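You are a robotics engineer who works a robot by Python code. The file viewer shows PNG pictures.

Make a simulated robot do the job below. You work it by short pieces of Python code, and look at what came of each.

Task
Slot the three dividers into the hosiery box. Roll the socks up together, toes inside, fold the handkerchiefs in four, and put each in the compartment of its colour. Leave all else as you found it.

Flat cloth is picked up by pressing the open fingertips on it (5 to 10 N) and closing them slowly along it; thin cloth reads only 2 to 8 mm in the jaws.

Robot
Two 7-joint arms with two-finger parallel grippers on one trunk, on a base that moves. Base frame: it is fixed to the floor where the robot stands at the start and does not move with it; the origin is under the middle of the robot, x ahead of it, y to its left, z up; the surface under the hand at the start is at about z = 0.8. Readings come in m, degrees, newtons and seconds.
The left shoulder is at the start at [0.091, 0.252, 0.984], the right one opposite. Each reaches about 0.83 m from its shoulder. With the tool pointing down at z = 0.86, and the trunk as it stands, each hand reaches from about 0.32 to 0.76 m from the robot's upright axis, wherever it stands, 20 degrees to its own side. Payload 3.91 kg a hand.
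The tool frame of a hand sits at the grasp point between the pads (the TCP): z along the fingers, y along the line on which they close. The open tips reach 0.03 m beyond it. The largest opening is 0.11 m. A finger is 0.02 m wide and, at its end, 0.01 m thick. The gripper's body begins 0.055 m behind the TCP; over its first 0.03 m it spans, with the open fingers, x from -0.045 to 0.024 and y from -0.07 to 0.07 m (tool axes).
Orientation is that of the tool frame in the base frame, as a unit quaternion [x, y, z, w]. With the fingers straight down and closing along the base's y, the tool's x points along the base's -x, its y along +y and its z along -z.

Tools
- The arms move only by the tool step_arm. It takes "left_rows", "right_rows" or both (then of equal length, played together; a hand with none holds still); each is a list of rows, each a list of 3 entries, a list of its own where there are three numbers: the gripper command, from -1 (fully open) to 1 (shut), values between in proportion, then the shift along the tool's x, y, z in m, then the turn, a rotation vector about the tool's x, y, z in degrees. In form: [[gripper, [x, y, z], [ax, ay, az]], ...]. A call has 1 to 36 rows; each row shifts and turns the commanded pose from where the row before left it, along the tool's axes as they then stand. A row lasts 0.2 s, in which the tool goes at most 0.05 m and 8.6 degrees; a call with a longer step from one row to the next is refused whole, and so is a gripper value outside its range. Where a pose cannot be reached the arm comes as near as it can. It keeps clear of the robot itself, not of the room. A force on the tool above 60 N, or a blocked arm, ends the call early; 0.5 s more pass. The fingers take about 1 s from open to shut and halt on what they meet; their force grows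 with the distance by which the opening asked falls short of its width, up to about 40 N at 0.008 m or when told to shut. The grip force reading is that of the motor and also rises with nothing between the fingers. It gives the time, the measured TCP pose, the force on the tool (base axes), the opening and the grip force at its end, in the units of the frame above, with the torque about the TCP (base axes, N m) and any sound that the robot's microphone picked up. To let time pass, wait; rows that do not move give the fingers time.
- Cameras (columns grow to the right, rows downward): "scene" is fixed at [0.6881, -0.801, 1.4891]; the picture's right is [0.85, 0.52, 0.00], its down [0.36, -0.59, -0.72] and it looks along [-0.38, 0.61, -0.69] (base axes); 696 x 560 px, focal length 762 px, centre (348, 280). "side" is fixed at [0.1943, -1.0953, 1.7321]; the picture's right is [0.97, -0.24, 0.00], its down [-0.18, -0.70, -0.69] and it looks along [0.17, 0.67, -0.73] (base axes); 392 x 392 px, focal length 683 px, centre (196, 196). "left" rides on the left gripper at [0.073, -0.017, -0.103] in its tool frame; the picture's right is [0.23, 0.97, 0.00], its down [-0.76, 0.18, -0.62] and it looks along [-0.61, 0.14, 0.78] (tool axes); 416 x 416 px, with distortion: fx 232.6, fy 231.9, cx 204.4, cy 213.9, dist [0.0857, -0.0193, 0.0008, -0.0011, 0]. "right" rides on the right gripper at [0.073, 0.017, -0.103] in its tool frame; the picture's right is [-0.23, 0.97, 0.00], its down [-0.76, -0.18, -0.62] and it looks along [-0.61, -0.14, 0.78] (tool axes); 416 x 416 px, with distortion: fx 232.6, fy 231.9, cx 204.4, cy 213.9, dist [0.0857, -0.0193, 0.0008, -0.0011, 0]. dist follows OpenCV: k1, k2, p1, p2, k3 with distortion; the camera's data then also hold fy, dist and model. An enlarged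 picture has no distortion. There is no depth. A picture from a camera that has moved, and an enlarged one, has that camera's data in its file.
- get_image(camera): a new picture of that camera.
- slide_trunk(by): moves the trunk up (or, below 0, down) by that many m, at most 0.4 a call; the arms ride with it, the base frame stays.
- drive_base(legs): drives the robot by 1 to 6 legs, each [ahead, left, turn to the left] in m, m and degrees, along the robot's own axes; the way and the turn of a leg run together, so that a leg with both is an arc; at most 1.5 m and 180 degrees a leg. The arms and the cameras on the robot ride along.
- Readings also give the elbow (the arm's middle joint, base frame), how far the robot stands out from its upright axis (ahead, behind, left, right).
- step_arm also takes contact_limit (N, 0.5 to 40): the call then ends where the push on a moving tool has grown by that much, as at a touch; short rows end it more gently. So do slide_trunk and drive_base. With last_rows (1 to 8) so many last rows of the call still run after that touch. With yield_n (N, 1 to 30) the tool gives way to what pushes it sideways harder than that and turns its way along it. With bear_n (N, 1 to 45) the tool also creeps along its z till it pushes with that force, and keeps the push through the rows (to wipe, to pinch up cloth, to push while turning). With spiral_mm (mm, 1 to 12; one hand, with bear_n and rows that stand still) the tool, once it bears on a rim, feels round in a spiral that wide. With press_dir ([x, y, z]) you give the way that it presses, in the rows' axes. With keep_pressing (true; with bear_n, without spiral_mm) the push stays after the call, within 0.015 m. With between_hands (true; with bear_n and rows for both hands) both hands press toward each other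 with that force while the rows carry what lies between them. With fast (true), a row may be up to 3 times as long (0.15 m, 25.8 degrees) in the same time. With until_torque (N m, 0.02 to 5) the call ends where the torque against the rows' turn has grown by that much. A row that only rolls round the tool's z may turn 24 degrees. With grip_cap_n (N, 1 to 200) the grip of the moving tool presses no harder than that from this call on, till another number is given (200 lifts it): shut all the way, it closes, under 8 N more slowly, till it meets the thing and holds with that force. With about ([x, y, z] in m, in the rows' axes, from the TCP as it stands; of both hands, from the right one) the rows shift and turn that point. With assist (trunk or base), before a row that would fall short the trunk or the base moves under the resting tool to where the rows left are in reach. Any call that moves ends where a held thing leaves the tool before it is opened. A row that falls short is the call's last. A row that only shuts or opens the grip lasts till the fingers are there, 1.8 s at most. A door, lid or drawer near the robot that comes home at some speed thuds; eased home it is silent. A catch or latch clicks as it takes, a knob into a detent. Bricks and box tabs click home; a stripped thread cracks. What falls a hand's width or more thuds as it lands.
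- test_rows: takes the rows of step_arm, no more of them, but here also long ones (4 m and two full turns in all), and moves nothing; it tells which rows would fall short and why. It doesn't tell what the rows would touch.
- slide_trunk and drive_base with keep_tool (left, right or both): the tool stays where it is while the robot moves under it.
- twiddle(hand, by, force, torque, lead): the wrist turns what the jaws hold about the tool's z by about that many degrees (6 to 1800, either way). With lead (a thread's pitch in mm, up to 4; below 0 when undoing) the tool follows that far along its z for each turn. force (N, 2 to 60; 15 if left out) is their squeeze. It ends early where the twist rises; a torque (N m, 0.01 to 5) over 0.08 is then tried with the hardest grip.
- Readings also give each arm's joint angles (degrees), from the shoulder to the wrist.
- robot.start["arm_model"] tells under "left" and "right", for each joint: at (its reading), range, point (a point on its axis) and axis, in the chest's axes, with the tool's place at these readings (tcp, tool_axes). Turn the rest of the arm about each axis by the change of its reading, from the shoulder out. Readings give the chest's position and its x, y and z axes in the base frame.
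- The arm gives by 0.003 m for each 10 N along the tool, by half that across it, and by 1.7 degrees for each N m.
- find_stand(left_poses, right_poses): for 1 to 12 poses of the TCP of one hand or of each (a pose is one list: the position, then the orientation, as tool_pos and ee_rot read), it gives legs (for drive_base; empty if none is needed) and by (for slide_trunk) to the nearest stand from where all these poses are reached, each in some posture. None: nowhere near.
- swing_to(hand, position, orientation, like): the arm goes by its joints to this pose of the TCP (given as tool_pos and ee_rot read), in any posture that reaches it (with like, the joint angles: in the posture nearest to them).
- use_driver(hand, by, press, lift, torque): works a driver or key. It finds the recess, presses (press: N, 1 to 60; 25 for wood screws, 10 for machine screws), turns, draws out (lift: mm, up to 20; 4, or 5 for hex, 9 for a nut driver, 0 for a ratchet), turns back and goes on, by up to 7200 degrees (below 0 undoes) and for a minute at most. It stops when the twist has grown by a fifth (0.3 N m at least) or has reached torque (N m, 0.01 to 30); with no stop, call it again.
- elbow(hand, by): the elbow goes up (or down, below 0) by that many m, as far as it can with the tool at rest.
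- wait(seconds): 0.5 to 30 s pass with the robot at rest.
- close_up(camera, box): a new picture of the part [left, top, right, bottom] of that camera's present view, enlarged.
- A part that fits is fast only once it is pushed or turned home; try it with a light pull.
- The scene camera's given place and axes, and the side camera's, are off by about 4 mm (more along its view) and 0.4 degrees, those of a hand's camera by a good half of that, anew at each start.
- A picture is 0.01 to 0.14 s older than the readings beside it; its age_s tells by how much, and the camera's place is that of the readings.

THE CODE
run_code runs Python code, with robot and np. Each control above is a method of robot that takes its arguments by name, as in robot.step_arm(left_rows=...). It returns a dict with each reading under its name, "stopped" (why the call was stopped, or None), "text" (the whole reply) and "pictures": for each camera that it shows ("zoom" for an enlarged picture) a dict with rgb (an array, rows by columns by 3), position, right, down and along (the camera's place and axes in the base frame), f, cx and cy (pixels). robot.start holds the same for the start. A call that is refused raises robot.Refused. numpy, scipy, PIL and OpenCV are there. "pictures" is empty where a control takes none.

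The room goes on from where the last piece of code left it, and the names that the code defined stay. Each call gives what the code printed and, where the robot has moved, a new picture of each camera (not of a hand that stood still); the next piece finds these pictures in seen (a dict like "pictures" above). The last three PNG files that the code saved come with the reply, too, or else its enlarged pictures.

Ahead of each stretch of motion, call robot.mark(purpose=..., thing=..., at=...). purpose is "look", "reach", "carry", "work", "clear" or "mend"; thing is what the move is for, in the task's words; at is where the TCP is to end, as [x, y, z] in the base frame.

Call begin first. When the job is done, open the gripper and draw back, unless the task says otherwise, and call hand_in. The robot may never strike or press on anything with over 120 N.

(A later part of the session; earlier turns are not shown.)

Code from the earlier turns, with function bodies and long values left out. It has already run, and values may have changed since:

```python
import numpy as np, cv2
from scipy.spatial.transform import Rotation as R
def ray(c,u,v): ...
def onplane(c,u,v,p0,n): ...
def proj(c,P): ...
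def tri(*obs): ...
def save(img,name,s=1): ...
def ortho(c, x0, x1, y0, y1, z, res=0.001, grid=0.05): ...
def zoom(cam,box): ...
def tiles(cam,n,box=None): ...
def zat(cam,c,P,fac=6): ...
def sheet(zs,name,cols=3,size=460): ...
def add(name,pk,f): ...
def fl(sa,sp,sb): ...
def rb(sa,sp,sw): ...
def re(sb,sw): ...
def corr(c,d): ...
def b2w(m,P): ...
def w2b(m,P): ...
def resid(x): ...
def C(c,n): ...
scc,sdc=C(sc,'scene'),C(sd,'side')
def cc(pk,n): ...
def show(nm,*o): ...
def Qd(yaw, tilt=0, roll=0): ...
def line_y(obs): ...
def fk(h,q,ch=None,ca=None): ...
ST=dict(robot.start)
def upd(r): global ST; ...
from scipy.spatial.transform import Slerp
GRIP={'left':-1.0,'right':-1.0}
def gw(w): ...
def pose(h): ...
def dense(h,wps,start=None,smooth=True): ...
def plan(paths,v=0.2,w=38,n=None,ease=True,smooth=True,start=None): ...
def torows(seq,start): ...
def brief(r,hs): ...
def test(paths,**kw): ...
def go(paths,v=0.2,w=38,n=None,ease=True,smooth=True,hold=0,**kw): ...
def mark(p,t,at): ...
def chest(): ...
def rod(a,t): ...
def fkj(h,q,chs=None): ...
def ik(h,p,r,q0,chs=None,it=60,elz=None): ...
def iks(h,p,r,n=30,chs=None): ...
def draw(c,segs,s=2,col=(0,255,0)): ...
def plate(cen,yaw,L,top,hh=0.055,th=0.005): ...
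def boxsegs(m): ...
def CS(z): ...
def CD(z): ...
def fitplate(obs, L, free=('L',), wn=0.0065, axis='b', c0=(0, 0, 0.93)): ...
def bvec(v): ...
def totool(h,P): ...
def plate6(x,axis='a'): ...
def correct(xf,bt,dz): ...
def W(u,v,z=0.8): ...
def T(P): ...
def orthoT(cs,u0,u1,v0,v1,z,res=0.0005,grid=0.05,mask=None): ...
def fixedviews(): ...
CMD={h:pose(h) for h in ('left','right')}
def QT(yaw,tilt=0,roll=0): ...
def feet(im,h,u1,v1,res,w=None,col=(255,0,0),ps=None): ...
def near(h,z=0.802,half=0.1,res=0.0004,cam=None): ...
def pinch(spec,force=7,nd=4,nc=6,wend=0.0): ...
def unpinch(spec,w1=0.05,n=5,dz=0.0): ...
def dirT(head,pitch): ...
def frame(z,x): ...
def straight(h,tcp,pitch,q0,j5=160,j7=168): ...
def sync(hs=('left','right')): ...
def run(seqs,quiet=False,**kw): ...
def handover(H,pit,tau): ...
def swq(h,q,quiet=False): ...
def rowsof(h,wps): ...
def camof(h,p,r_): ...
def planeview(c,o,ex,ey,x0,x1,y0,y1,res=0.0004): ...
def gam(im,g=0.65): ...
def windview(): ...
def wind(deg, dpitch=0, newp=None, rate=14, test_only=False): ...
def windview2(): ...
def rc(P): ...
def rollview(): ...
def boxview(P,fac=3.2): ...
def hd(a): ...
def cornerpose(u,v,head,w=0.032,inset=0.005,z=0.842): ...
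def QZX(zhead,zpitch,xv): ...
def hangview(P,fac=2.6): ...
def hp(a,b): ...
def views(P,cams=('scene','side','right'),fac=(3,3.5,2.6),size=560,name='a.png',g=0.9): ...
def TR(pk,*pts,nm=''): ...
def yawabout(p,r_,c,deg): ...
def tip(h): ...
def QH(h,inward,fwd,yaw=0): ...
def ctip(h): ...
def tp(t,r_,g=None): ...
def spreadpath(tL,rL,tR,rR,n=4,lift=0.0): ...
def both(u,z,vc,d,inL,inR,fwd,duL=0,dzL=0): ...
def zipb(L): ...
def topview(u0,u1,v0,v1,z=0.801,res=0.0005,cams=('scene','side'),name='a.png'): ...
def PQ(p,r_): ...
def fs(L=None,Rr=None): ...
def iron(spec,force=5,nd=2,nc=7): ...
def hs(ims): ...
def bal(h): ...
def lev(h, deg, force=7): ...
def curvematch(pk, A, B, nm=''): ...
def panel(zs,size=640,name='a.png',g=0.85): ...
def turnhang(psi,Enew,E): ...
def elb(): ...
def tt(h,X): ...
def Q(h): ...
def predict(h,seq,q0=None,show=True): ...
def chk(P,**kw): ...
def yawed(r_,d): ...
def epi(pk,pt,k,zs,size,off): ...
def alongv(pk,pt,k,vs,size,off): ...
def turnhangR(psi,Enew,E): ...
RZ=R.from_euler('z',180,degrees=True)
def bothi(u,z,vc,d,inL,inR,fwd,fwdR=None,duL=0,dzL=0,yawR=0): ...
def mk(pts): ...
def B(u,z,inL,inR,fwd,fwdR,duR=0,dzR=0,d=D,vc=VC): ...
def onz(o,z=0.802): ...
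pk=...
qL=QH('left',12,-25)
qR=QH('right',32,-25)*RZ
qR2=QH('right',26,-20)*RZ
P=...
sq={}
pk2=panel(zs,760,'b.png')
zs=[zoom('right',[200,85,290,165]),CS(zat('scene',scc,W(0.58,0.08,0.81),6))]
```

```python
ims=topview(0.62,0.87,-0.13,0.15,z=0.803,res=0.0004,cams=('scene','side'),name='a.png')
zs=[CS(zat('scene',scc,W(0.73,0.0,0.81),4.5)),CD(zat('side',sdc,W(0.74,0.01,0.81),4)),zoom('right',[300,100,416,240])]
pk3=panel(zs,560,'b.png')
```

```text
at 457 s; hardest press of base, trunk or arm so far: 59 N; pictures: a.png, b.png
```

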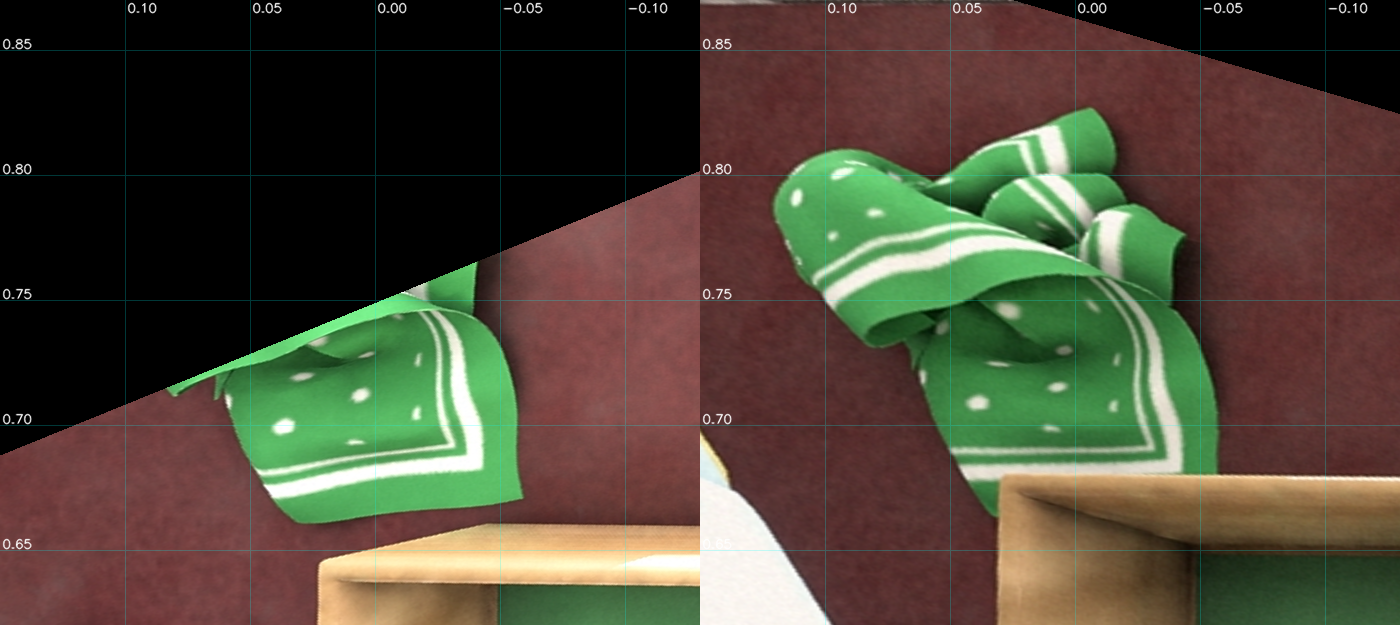

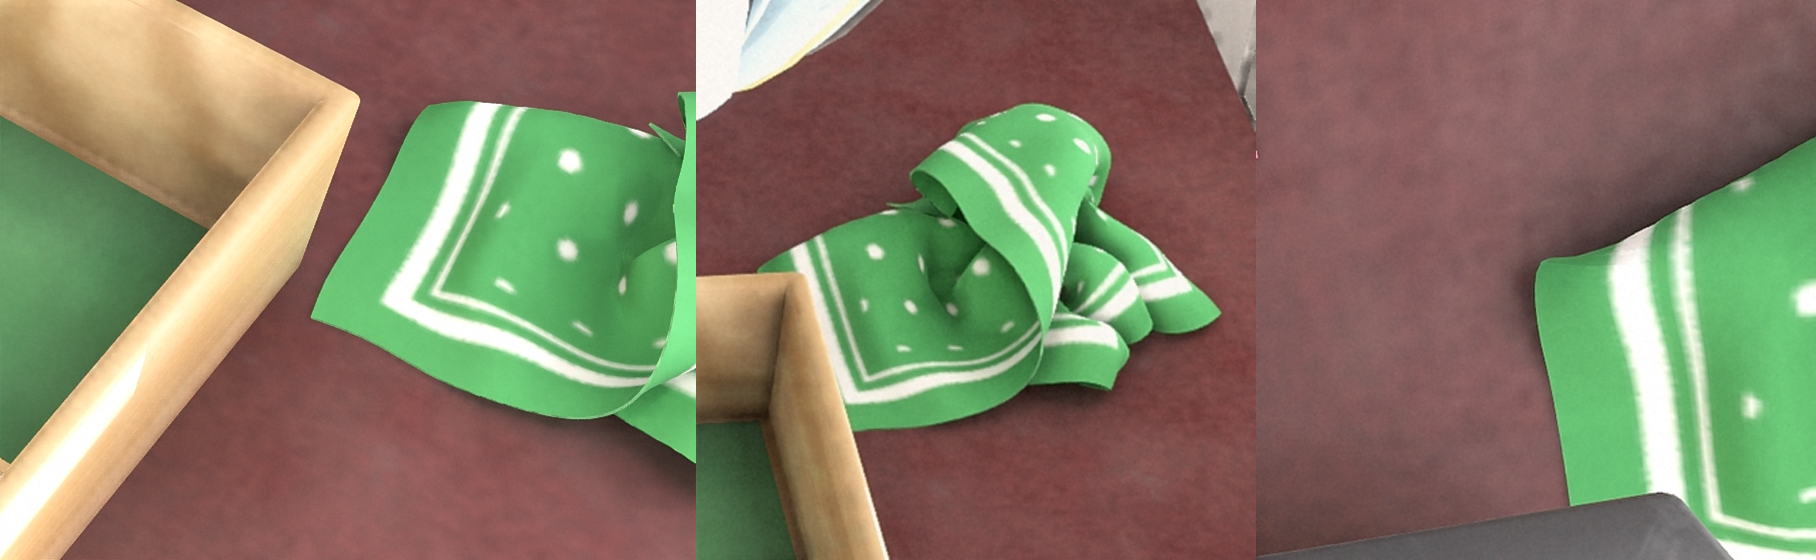

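```python
qv=QT(-1,0,1.15)
PR=[tp(W(0.55,0.09,0.915),Slerp([0,1],R.concatenate([CMD['right'][1],qv]))(0.45),gw(0.05)),tp(W(0.50,0.171,0.845),qv,gw(0.09))]
ql=QT(25,12,0)
PL=[tp(W(0.62,0.37,0.92),Slerp([0,1],R.concatenate([CMD['left'][1],ql]))(0.45),gw(0.03)),tp(W(0.63,0.49,0.92),ql,gw(0.034))]
P={'left':PL,'right':PR}
print(chk(P,v=0.15,w=38))
sq=plan(P,v=0.15,w=38)
for h in sq:
    o=predict(h,sq[h],show=False)
    for x in o[::3]: print(h,np.round(x[0]),np.round(x[2],3),round(x[1],4))
print(test({'left':[tp(W(0.70,0.56,0.80),QT(25,0,0))]})[:600])
print(test({'left':[tp(W(0.70,0.56,0.80),QT(25,12,0))]})[:600])
```

```text
left min elbow z 1.083 end elbow [0.296 0.568 1.119] end q [108.  67. -78.  92.  78. -85.  49.] max err 0.0001 min|j6| 85
right min elbow z 1.147 end elbow [ 0.459 -0.125  1.157] end q [ 122.  -14. -109.   76.  100.  -70.   89.] max err 0.0002 min|j6| 66
every row is in reach
True
left [ 105.   36.  -78.   63.  102. -105.  -56.] [0.423 0.444 1.083] 0.0001
left [ 106.   45.  -77.   73.  102. -100.  -36.] [0.394 0.487 1.095] 0.0
left [107.  54. -76.  81. 100. -95. -16.] [0.361 0.522 1.106] 0.0
left [107.  60. -76.  87.  95. -89.   3.] [0.33  0.546 1.111] 0.0
left [107.  65. -77.  91.  88. -86.  23.] [0.309 0.56  1.116] 0.0
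left [108.  67. -78.  92.  81. -85.  42.] [0.297 0.567 1.119] 0.0
right [ 120.   16. -105.   77.  128.  -66.  142.] [ 0.471 -0.296  1.147] 0.0001
right [ 122.   11. -104.   76.  125.  -71.  132.] [ 0.474 -0.269  1.16 ] 0.0
right [ 123.    6. -103.   75.  122.  -75.  121.] [ 0.476 -0.238  1.169] 0.0
right [ 124.    1. -103.   75.  117.  -76.  110.] [ 0.474 -0.206  1.175] 0.0
right [ 124.   -5. -105.   76.  111.  -75.  101.] [ 0.47  -0.174  1.173] 0.0
right [ 123.  -11. -108.   76.  103.  -72.   92.] [ 0.463 -0.139  1.163] 0.0
every row is in reach
every row is in reach
at 457 s; hardest press of base, trunk or arm so far: 59 N; pictures: scene, side
```

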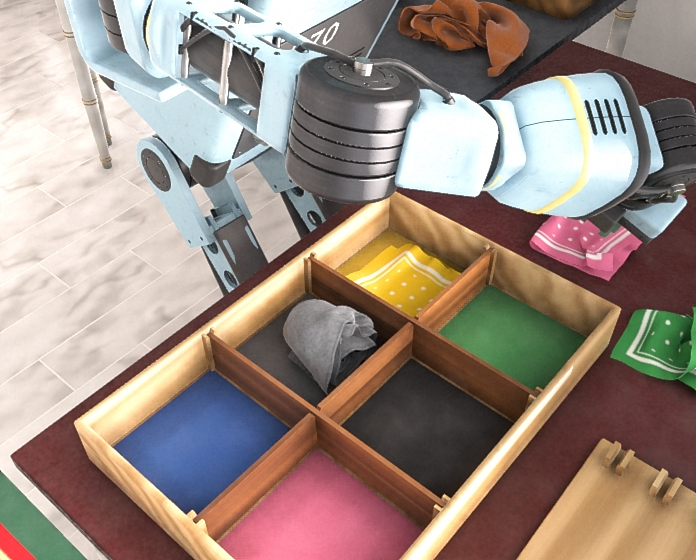

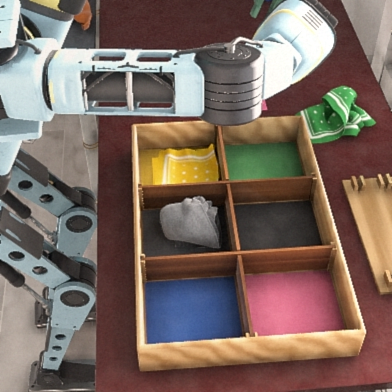

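```python
mark('reach','pink handkerchief',W(0.50,0.171,0.875))
r=go(P,v=0.15,w=38)
save(hs([near('right',0.803,0.14,0.0004),orthoT(robot.get_image(camera='left')['pictures']['left'],0.60,0.88,0.38,0.66,0.803,0.0004)]),'a.png')
```

```text
t=461.1 stopped=None
  left pos [0.6893 0.3902 0.9504] F [ 0.1 -0.3  0.4] T [0.04 0.02 0.02] w 0.0324 gf 0.0 q [108  68 -78  92  78 -86  49]
  right pos [0.52   0.0942 0.8747] F [-0.1  0.3  0.1] T [-0.05 -0.01 -0.01] w 0.0886 gf 0.0 q [ 121  -14 -108   76   99  -71   89]
  left joints allow a turn about the tool's z of: [220.0, -120.0] | right joints allow a turn about the tool's z of: [20.0, -260.0] | hardest press of base, trunk or arm so far: 59 N | stops so far: 1
at 461 s; hardest press of base, trunk or arm so far: 59 N; pictures: scene, right, left, side, a.png
```

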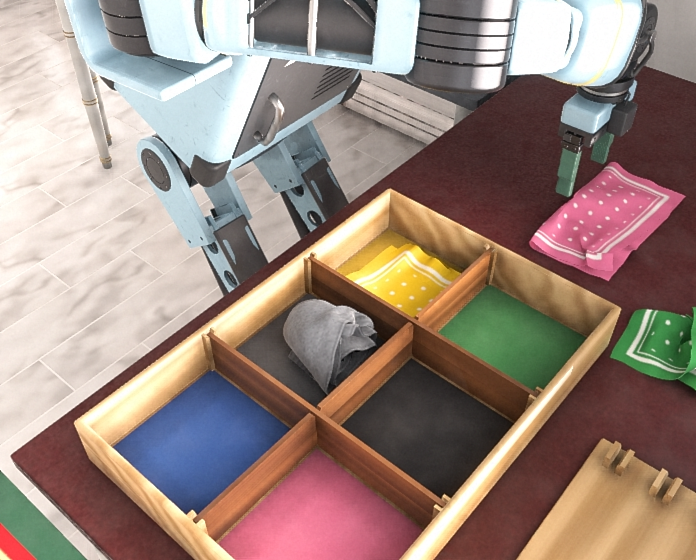

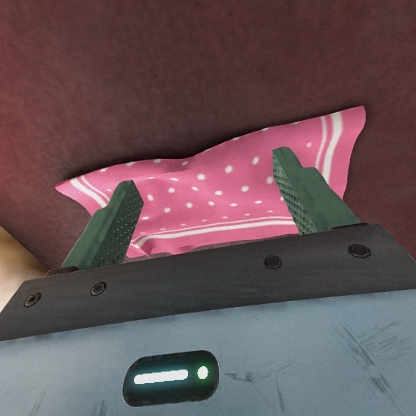

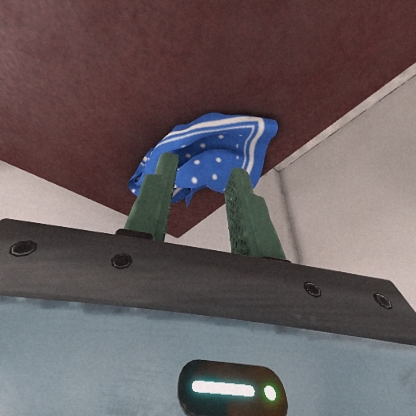

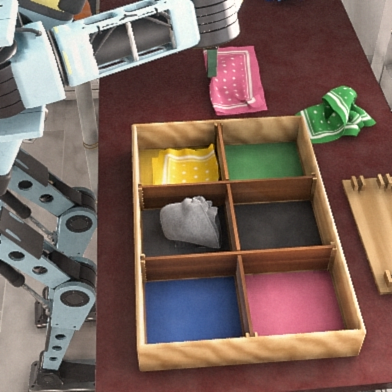

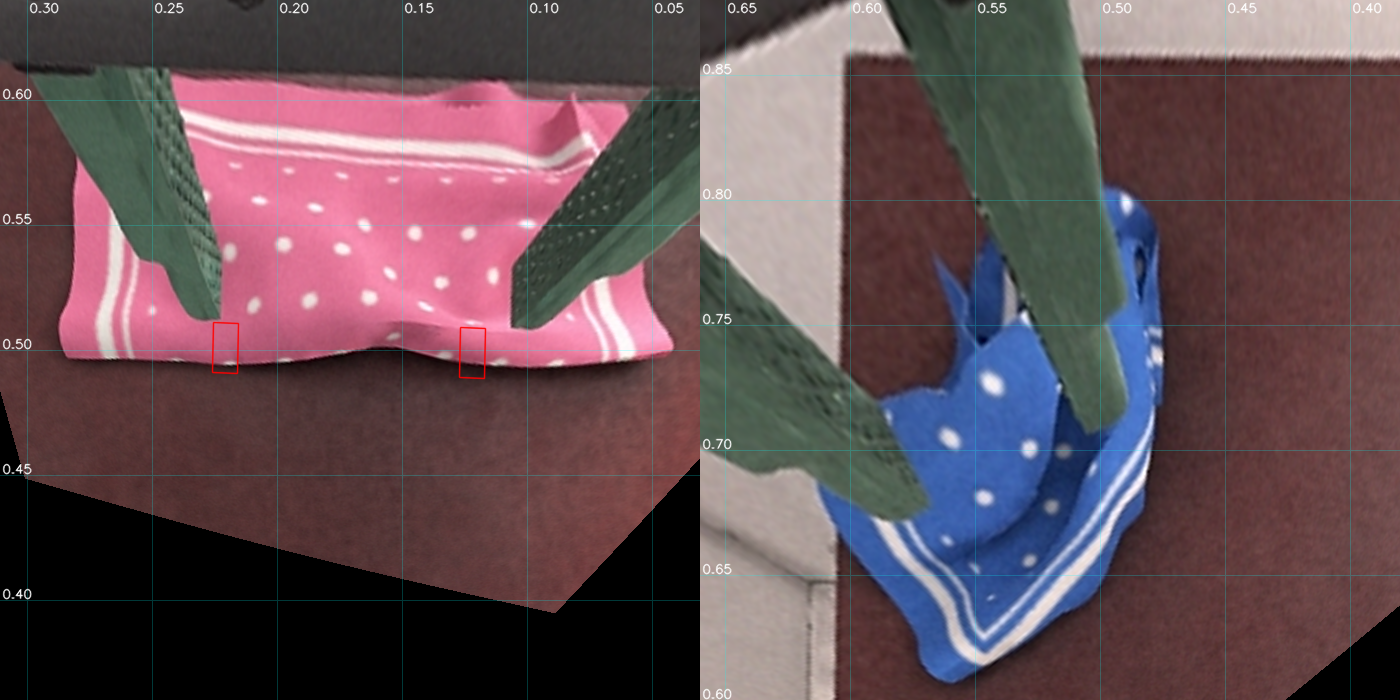

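```python
mark('work','pink handkerchief',W(0.501,0.167,0.83))
r=go({'right':[tp(W(0.501,0.167,0.804),qv,gw(0.09))]},v=0.07)
p,r_=CMD['right']
r=run({'right':[(p,r_,GRIP['right'])]*4},bear_n=6.5)
bal('right')
save(near('right',0.802,0.14,0.0004),'a.png')
```

```text
t=462.6 stopped=None
  right pos [0.5203 0.0899 0.8334] F [-0.3  0.1  0.2] T [-0.02 -0.04 -0.01] w 0.0886 gf 0.1 q [ 117  -14 -111   75   96  -69   89]
  right joints allow a turn about the tool's z of: [50.0, -260.0] | hardest press of base, trunk or arm so far: 59 N | stops so far: 1
t=463.7 stopped=None
  right pos [0.5201 0.0904 0.8286] F [-0.2 -0.8 10.4] T [-0.2   0.01 -0.02] w 0.0886 gf 0.1 q [ 116  -14 -111   74   96  -69   89]
  right joints allow a turn about the tool's z of: [70.0, -260.0] | hardest press of base, trunk or arm so far: 59 N | stops so far: 1
right Fz 10.4 load offset along tool y -0.0144 half span 0.0493 told slope of y 0.93 deg cmd 1.15 y heading [0.02 1.  ]
at 464 s; hardest press of base, trunk or arm so far: 59 N; pictures: scene, right, side, a.png
```

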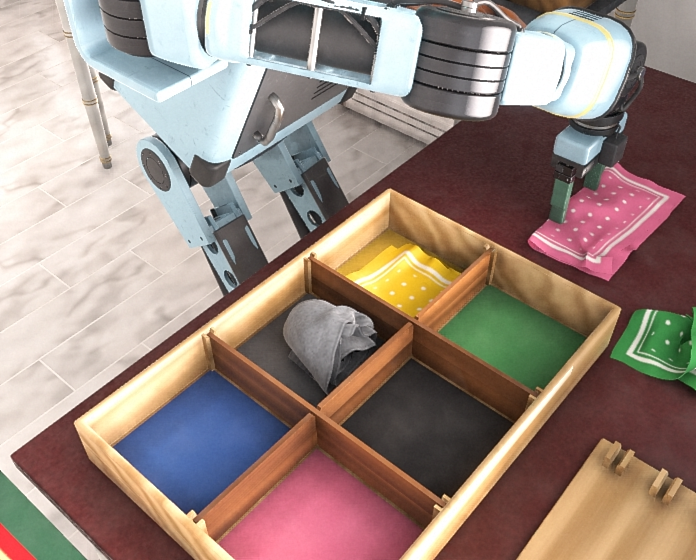

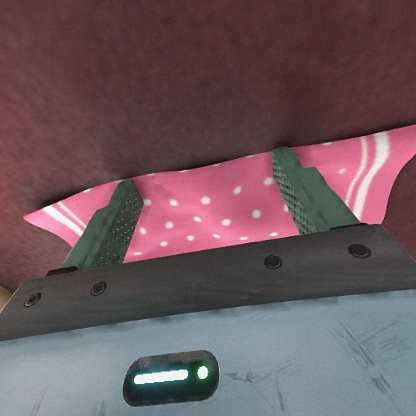

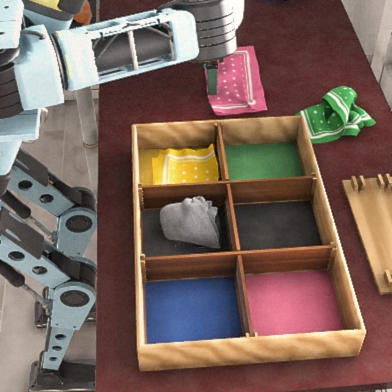

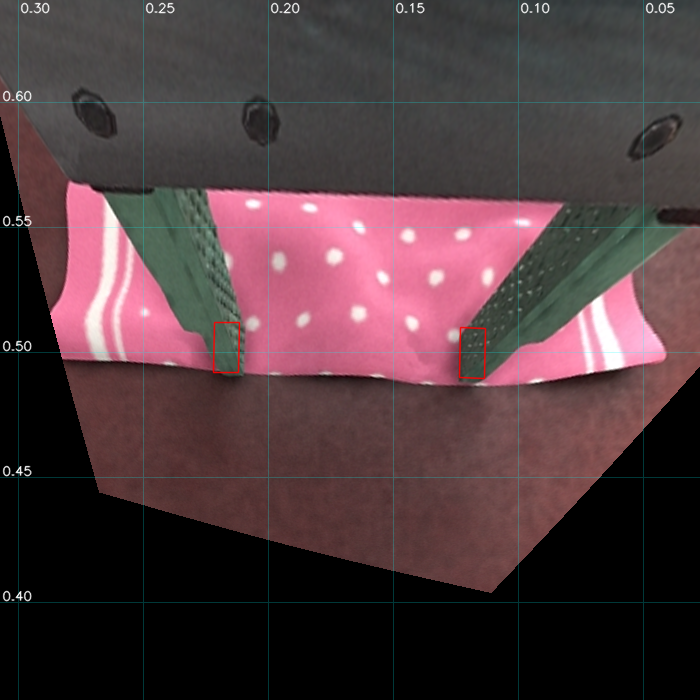

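```python
r=pinch({'right':([0,0,0],0)},force=6.5,nd=0,nc=12,wend=0.013)
pk=views(W(0.55,0.17,0.82),cams=('scene','side','right'),fac=(4,5,1.6),size=600)
```

```text
t=469.1 stopped=None
  right pos [0.5199 0.0903 0.8287] F [-0.5 -0.7  5.2] T [-0.06 -0.04 -0.02] w 0.0122 gf 2.4 q [ 116  -14 -111   74   95  -69   89]
  right joints allow a turn about the tool's z of: [80.0, -260.0] | hardest press of base, trunk or arm so far: 59 N | stops so far: 1
at 469 s; hardest press of base, trunk or arm so far: 59 N; pictures: scene, right, side, a.png
```

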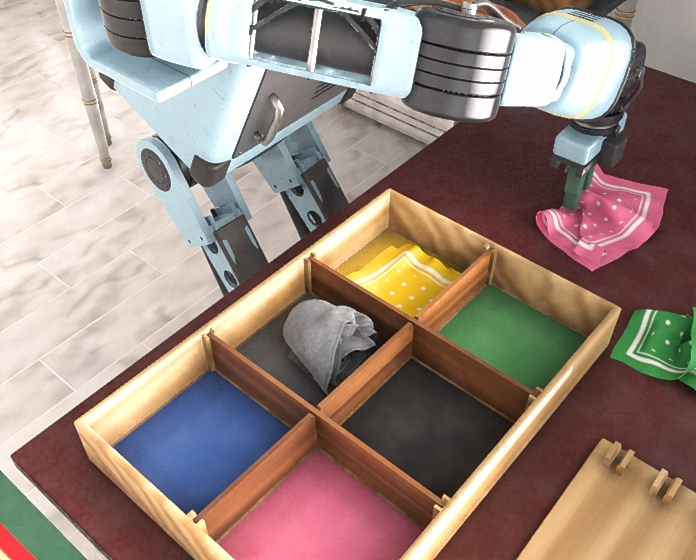

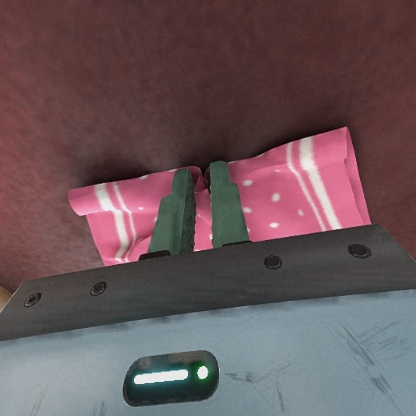

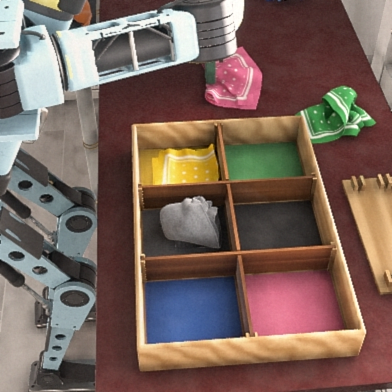

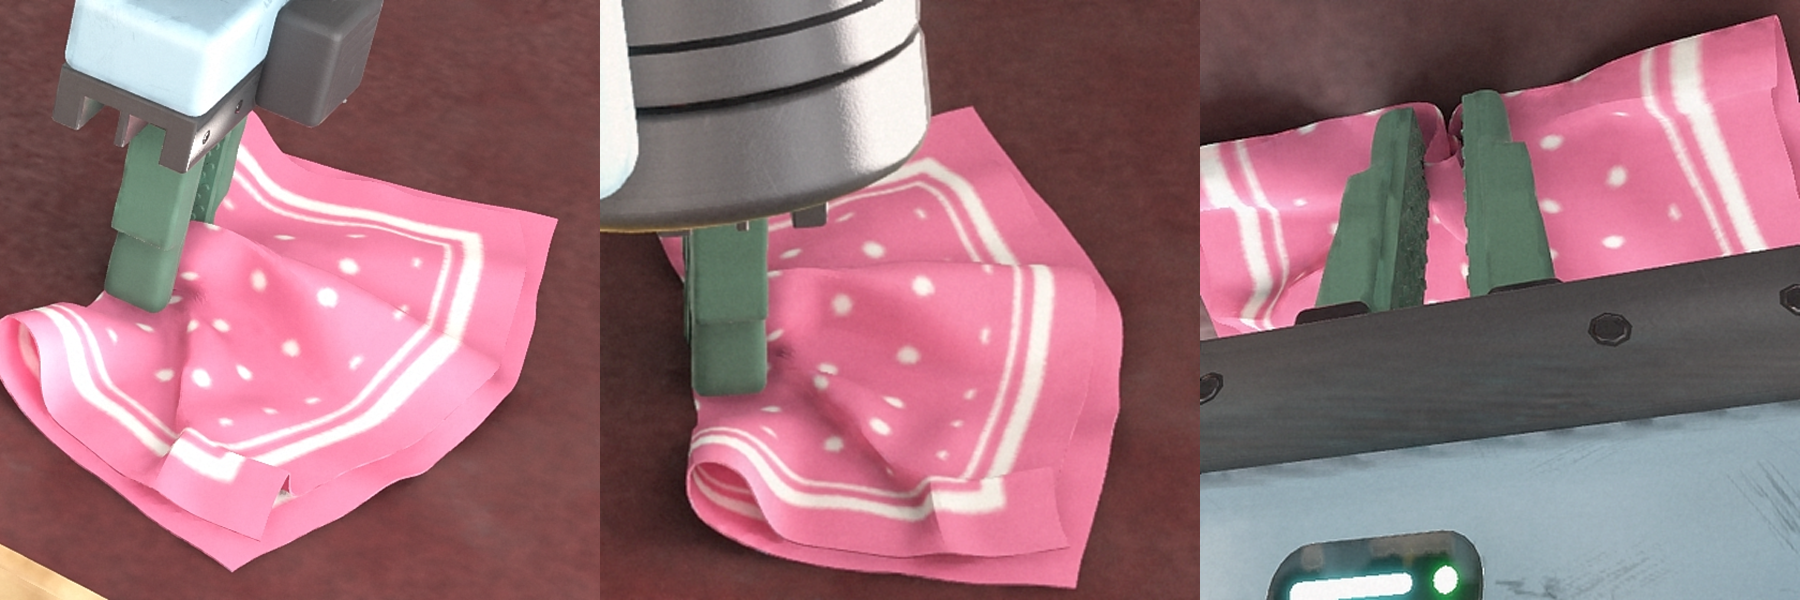

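```python
for a,b in [((452,330),(1040,266)),((328,297),(922,286)),((258,281),(842,303)),((557,219),(974,107)),((233,571),(1077,586)),((265,540),(1068,547))]:
    TR(pk,a,b)
zs=[CS(zat('scene',scc,W(0.57,0.17,0.82),6)),zoom('right',[165,140,245,220])]
pk3=panel(zs,700,'b.png')
```

```text
[0.5936 0.1887 0.8174] [0.0012, 0.0012]
 [0.5571 0.1743 0.822 ] [0.0001, 0.0001]
 [0.534  0.1739 0.8174] [0.0004, 0.0004]
 [0.5897 0.292  0.8005] [0.0001, 0.0001]
 [0.5865 0.0631 0.7997] [0.0003, 0.0003]
 [0.5871 0.0833 0.7978] [0.0003, 0.0003]
at 469 s; hardest press of base, trunk or arm so far: 59 N; pictures: b.png
```

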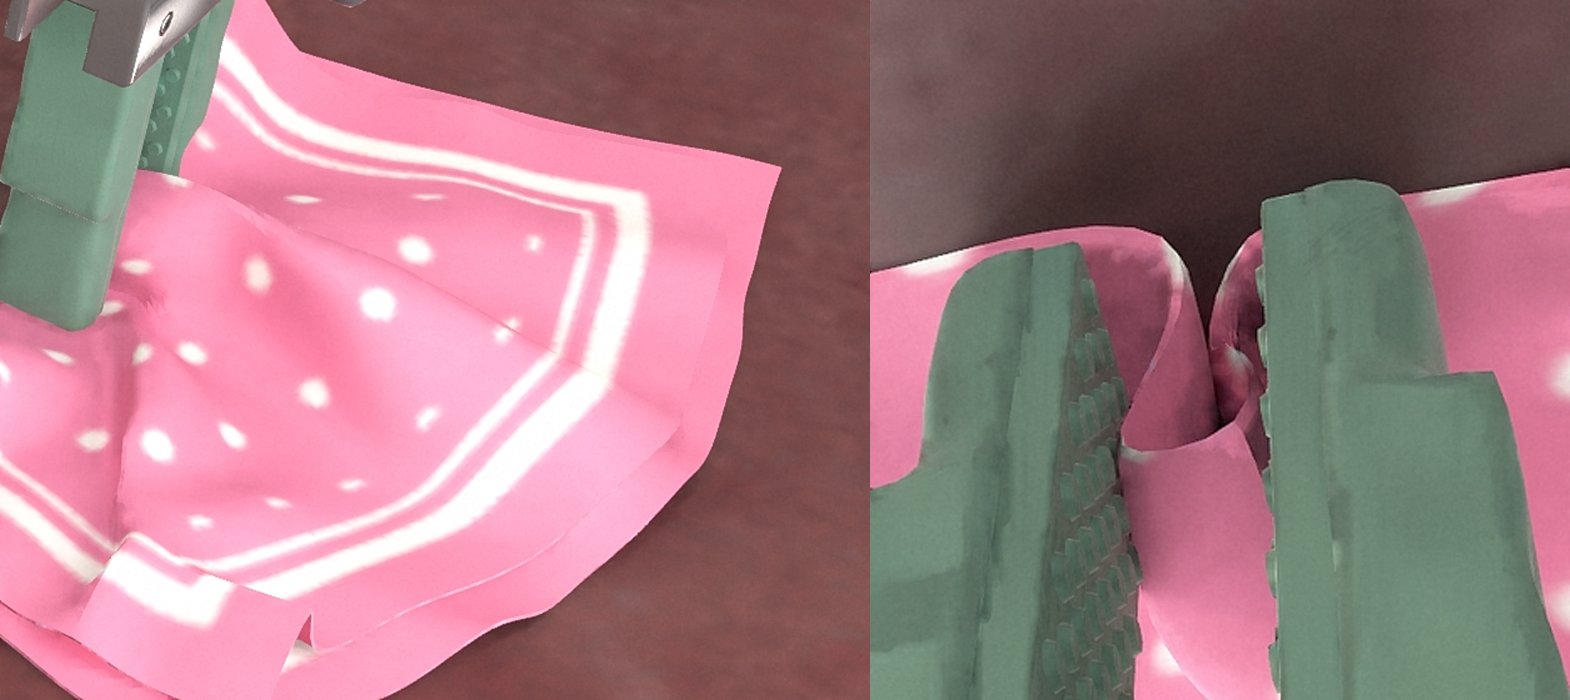

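```python
mark('work','pink handkerchief',W(0.541,0.172,0.831))
p0=tp(W(0.501,0.167,0.801),qv)
r=run({'right':[(p0[0],qv,1.0)]*2})
S=[tp(W(0.501,0.167,0.803),qv,gw(0.022)),tp(W(0.501,0.167,0.807),qv,gw(0.044)),tp(W(0.503,0.167,0.81),qv,gw(0.044)),tp(W(0.512,0.168,0.811),qv,gw(0.044)),tp(W(0.524,0.170,0.811),qv,gw(0.044)),tp(W(0.536,0.171,0.81),qv,gw(0.044)),tp(W(0.541,0.172,0.807),qv,gw(0.044))]
r=run({'right':S})
pk=views(W(0.55,0.17,0.82),cams=('scene','side','right'),fac=(4,5,1.6),size=600)
```

```text
t=469.8 stopped=None
  right pos [0.5208 0.0892 0.8309] F [0.  0.4 0.1] T [-0.04  0.01 -0.02] w 0.0032 gf 3.6 q [ 116  -14 -111   75   95  -69   89]
  right joints allow a turn about the tool's z of: [80.0, -260.0] | hardest press of base, trunk or arm so far: 59 N | stops so far: 1
t=471.6 stopped=None
  right pos [0.5614 0.0881 0.8366] F [0.  0.4 0. ] T [-0.06  0.01 -0.02] w 0.0442 gf 0.1 q [ 114  -15 -109   64   96  -71   79]
  right joints allow a turn about the tool's z of: [10.0, -250.0] | hardest press of base, trunk or arm so far: 59 N | stops so far: 1
at 472 s; hardest press of base, trunk or arm so far: 59 N; pictures: scene, right, side, a.png
```

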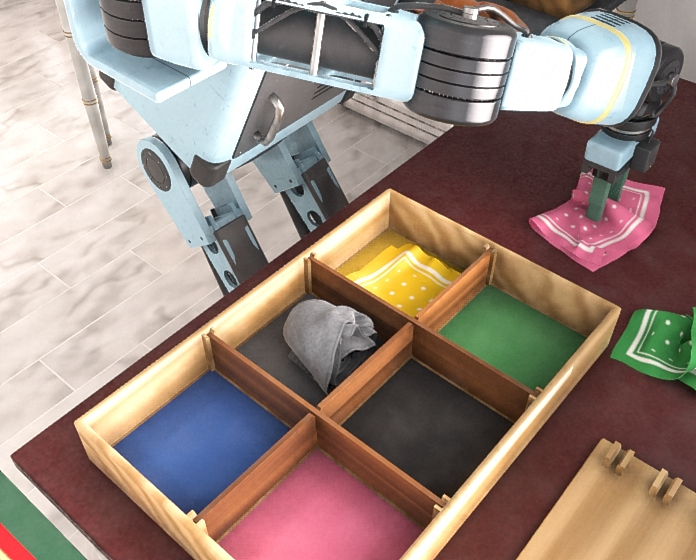

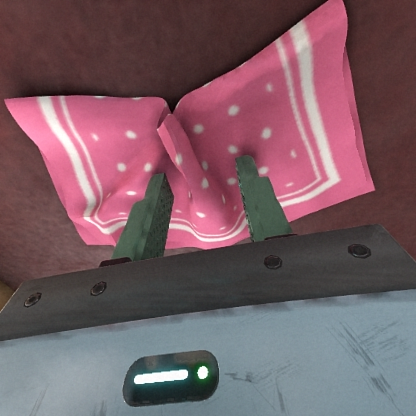

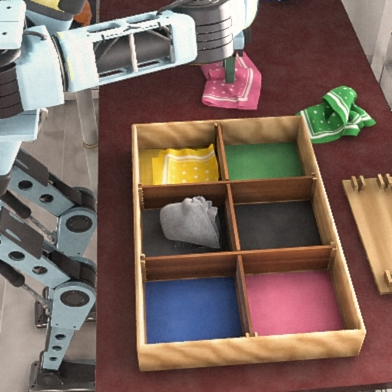

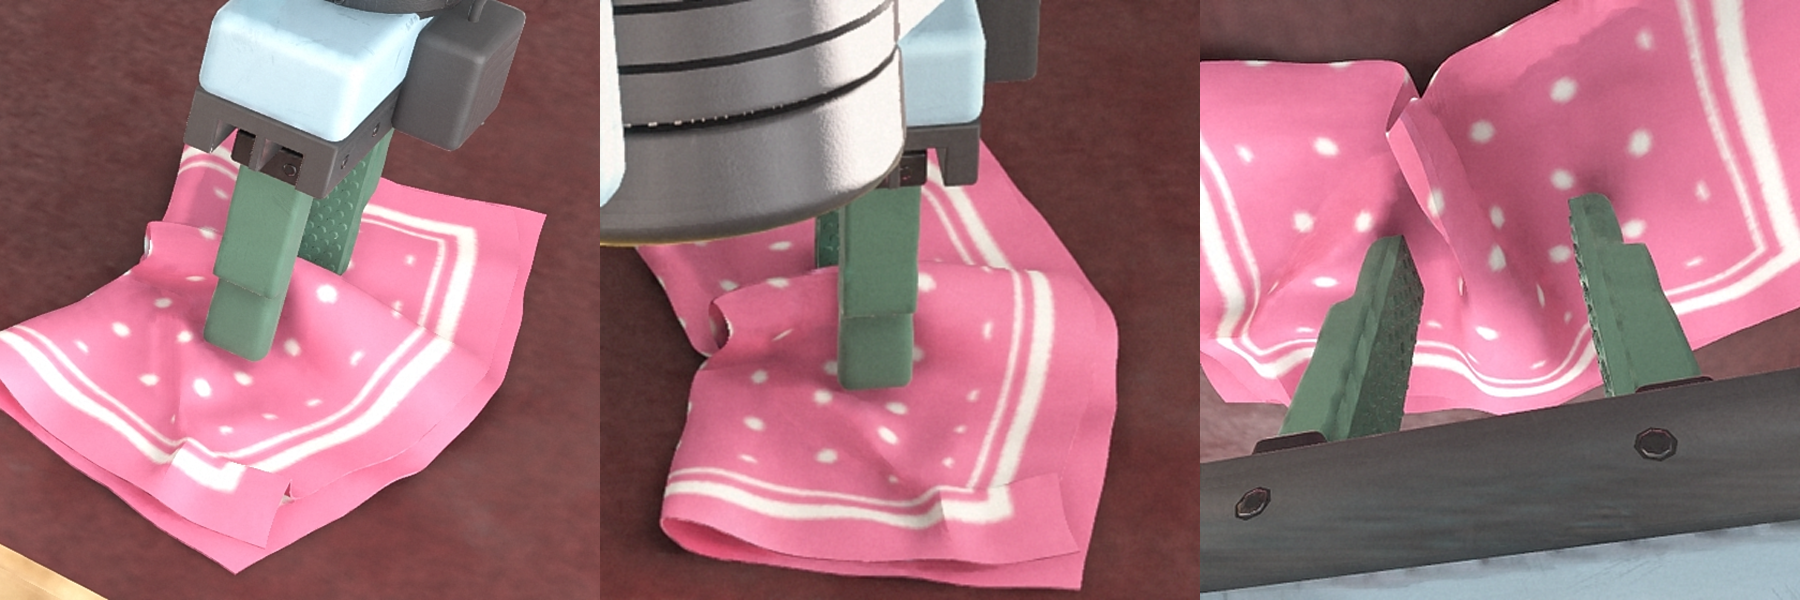

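```python
pc=tp(W(0.541,0.172,0.8012),qv)[0]
S=[(pc,qv,gw(w)) for w in (0.044,0.036,0.027,0.018,0.009)]+[(pc,qv,1.0)]*3
r=run({'right':S})
if ST['right_grip_width']>0.0012:
    r=go({'right':[tp(W(0.541,0.168,0.86),qv,1),tp(W(0.545,0.15,0.93),qv,1)]},v=0.08)
pk=views(W(0.55,0.15,0.87),cams=('scene','side','right'),fac=(3.5,4.5,1.6),size=600)
```

```text
t=483.3 stopped=None
  right pos [0.5611 0.0878 0.8317] F [0.  0.1 0.5] T [-0.05  0.   -0.01] w 0.0029 gf 12.5 q [ 114  -16 -109   64   96  -71   80]
  right joints allow a turn about the tool's z of: [0.0, -250.0] | hardest press of base, trunk or arm so far: 59 N | stops so far: 1
t=486.0 stopped=None
  right pos [0.5614 0.0665 0.9602] F [ 0.1  0.3 -0.1] T [-0.04  0.03 -0.01] w 0.0029 gf 12.4 q [ 126   -9 -100   73  103  -81   81]
  right joints allow a turn about the tool's z of: [90.0, -250.0] | hardest press of base, trunk or arm so far: 59 N | stops so far: 1
at 487 s; hardest press of base, trunk or arm so far: 59 N; pictures: scene, right, side, a.png
```

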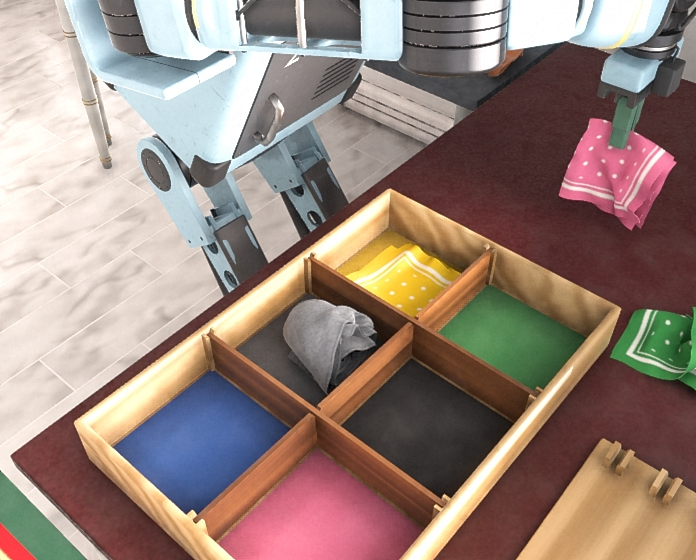

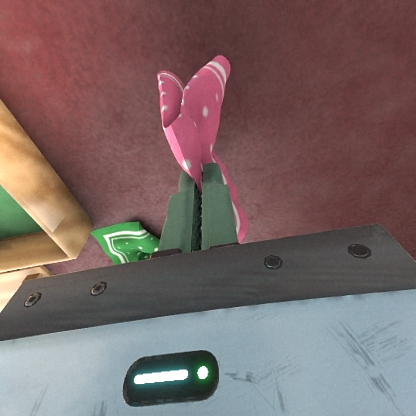

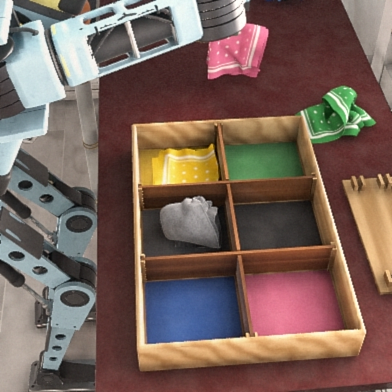

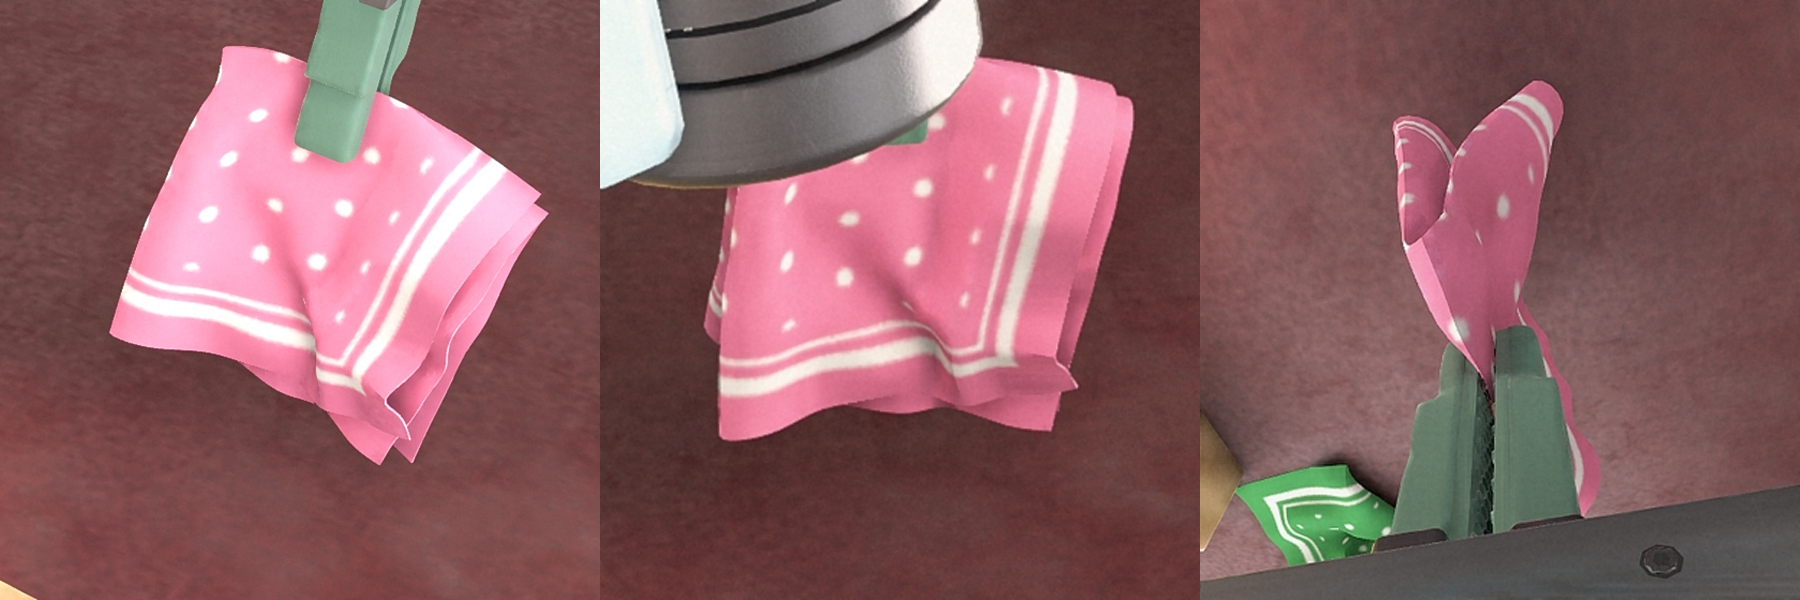

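```python
print('tip',T(tip('right')))
TR(pk,(110,333),(720,438),nm='crease low');TR(pk,(548,212),(1132,100),nm='open top');TR(pk,(410,440),(1078,388),nm='corner top');TR(pk,(380,464),(1052,430),nm='corner2');TR(pk,(325,160),(905,144),nm='finger')
print(T(tri(pk(222,47),pk(1407,243))[0]))
pts=[(0.15,0.93),(0.05,0.975),(-0.10,0.985),(-0.27,0.975)]
```

```text
tip [0.5452 0.1504 0.9302]
crease low [0.4915 0.1336 0.8346] [0.0003, 0.0003]
open top [0.6176 0.1564 0.9348] [0.0004, 0.0004]
corner top [0.6047 0.1384 0.8422] [0.0001, 0.0001]
corner2 [0.5975 0.1389 0.8265] [0.0004, 0.0004]
finger [0.5468 0.1423 0.9319] [0.0004, 0.0004]
[0.5016 0.1427 0.9567]
at 487 s; hardest press of base, trunk or arm so far: 59 N; pictures: none, as the robot has not moved
```

```python
UP=0.5605
mark('carry','pink handkerchief',W(UP,-0.482,0.848))
P={'right':[tp(W(0.552,0.06,0.975),qv,1),tp(W(0.558,-0.05,0.993),qv,1),tp(W(UP,-0.19,0.99),qv,1),tp(W(UP,-0.28,0.965),qv,1),tp(W(UP,-0.335,0.928),qv,1)]}
if chk(P,v=0.16):
    r=go(P,v=0.16)
pk=views(W(0.56,-0.38,0.86),cams=('scene','side','right'),fac=(2.2,3.5,1.3),size=620)
```

```text
right min elbow z 1.168 end elbow [ 0.311 -0.52   1.168] end q [ 130.   64. -104.  107.   95.  -85.   42.] max err 0.0002 min|j6| 81
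every row is in reach
t=491.2 stopped=None
  right pos [ 0.5045 -0.4159  0.9576] F [ 0.   0.3 -0.2] T [-0.05  0.02 -0.02] w 0.0029 gf 12.6 q [ 129   65 -104  107   95  -85   42]
  right joints allow a turn about the tool's z of: [130.0, -210.0] | hardest press of base, trunk or arm so far: 59 N | stops so far: 1
at 492 s; hardest press of base, trunk or arm so far: 59 N; pictures: scene, right, side, a.png
```

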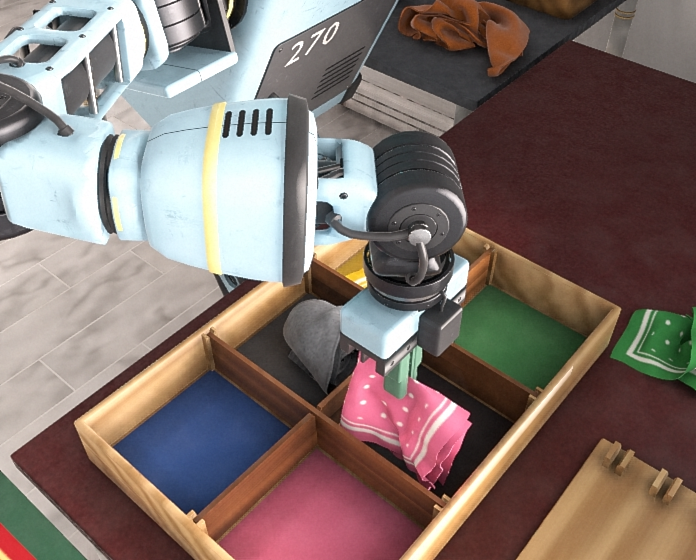

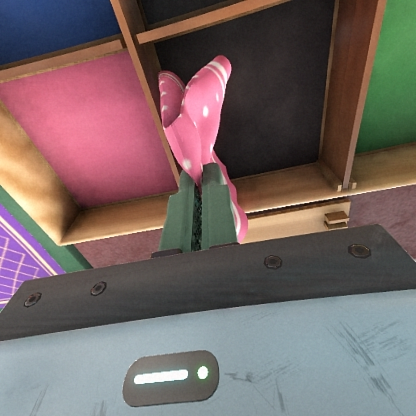

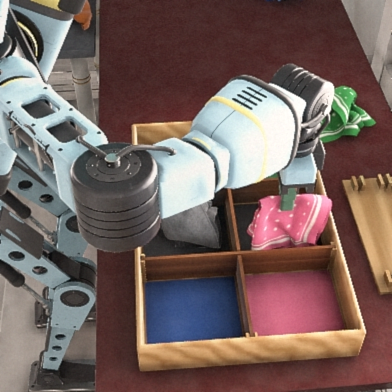

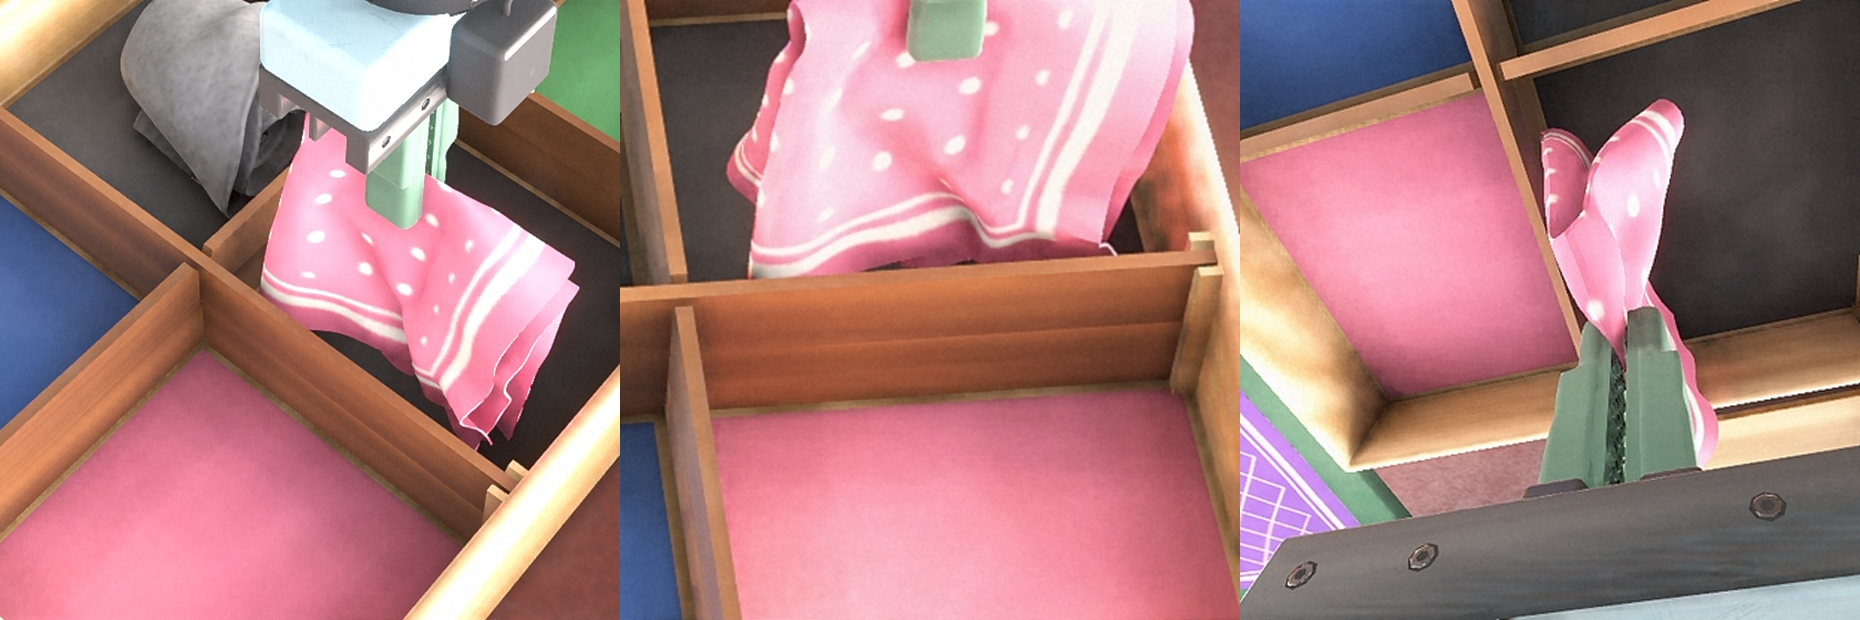

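```python
c=robot.get_image(camera='right')['pictures']['right']
a=orthoT(c,0.46,0.68,-0.57,-0.31,0.8046,0.0004,grid=0.025);b=orthoT(c,0.46,0.68,-0.57,-0.31,0.864,0.0004,grid=0.025)
save(hs([a,b]),'b.png')
print(T(tip('right')))
```

```text
[ 0.5612 -0.3351  0.9276]
at 492 s; hardest press of base, trunk or arm so far: 59 N; pictures: b.png
```

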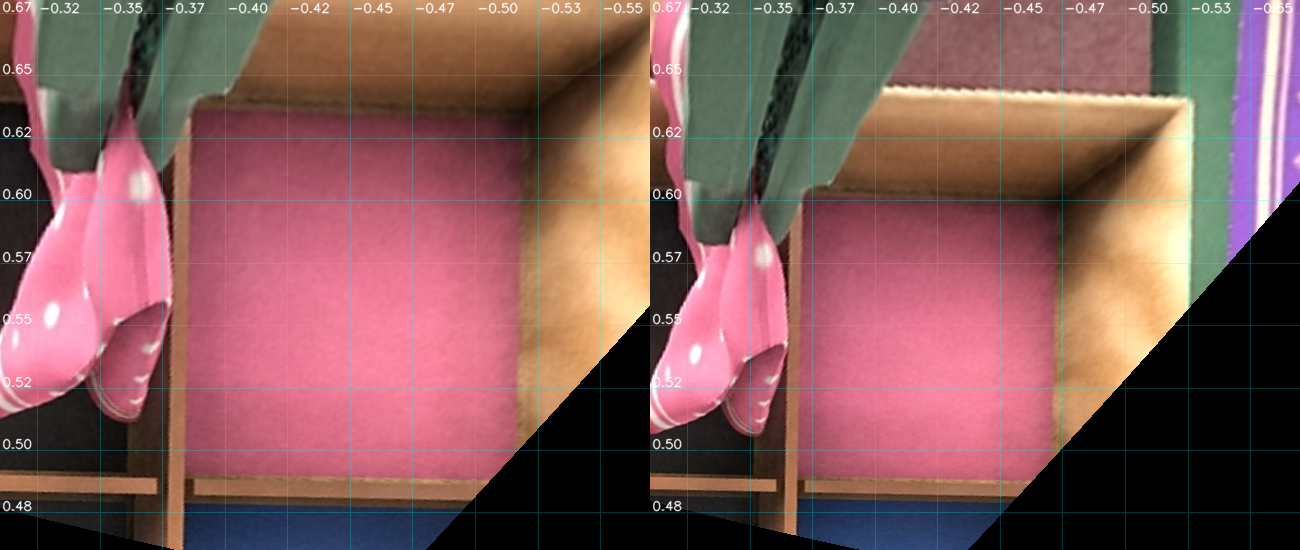

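```python
UP=0.5555
mark('carry','pink handkerchief',W(UP,-0.485,0.848))
pts=[(-0.362,0.912,1.15),(-0.397,0.888,3),(-0.422,0.853,5),(-0.446,0.828,7),(-0.466,0.82,8),(-0.481,0.818,8)]
P={'right':[tp(W(UP,v,z),QT(-1.5,0,ro),1) for v,z,ro in pts]}
if chk(P,v=0.07):
    r=go(P,v=0.07)
pk=views(W(0.56,-0.44,0.83),cams=('scene','side','right'),fac=(2.2,3.5,1.3),size=620)
```

```text
right min elbow z 1.130 end elbow [ 0.262 -0.544  1.13 ] end q [ 117.   74. -108.   86.  100.  -70.   11.] max err 0.0002 min|j6| 70
every row is in reach
t=495.2 stopped=None
  right pos [ 0.477  -0.563   0.8473] F [0.4 0.8 0.5] T [-0.03  0.03 -0.01] w 0.0029 gf 13.4 q [ 116   74 -107   86   99  -70   11]
  right joints allow a turn about the tool's z of: [160.0, -180.0] | hardest press of base, trunk or arm so far: 59 N | stops so far: 1
at 495 s; hardest press of base, trunk or arm so far: 59 N; pictures: scene, right, side, a.png
```

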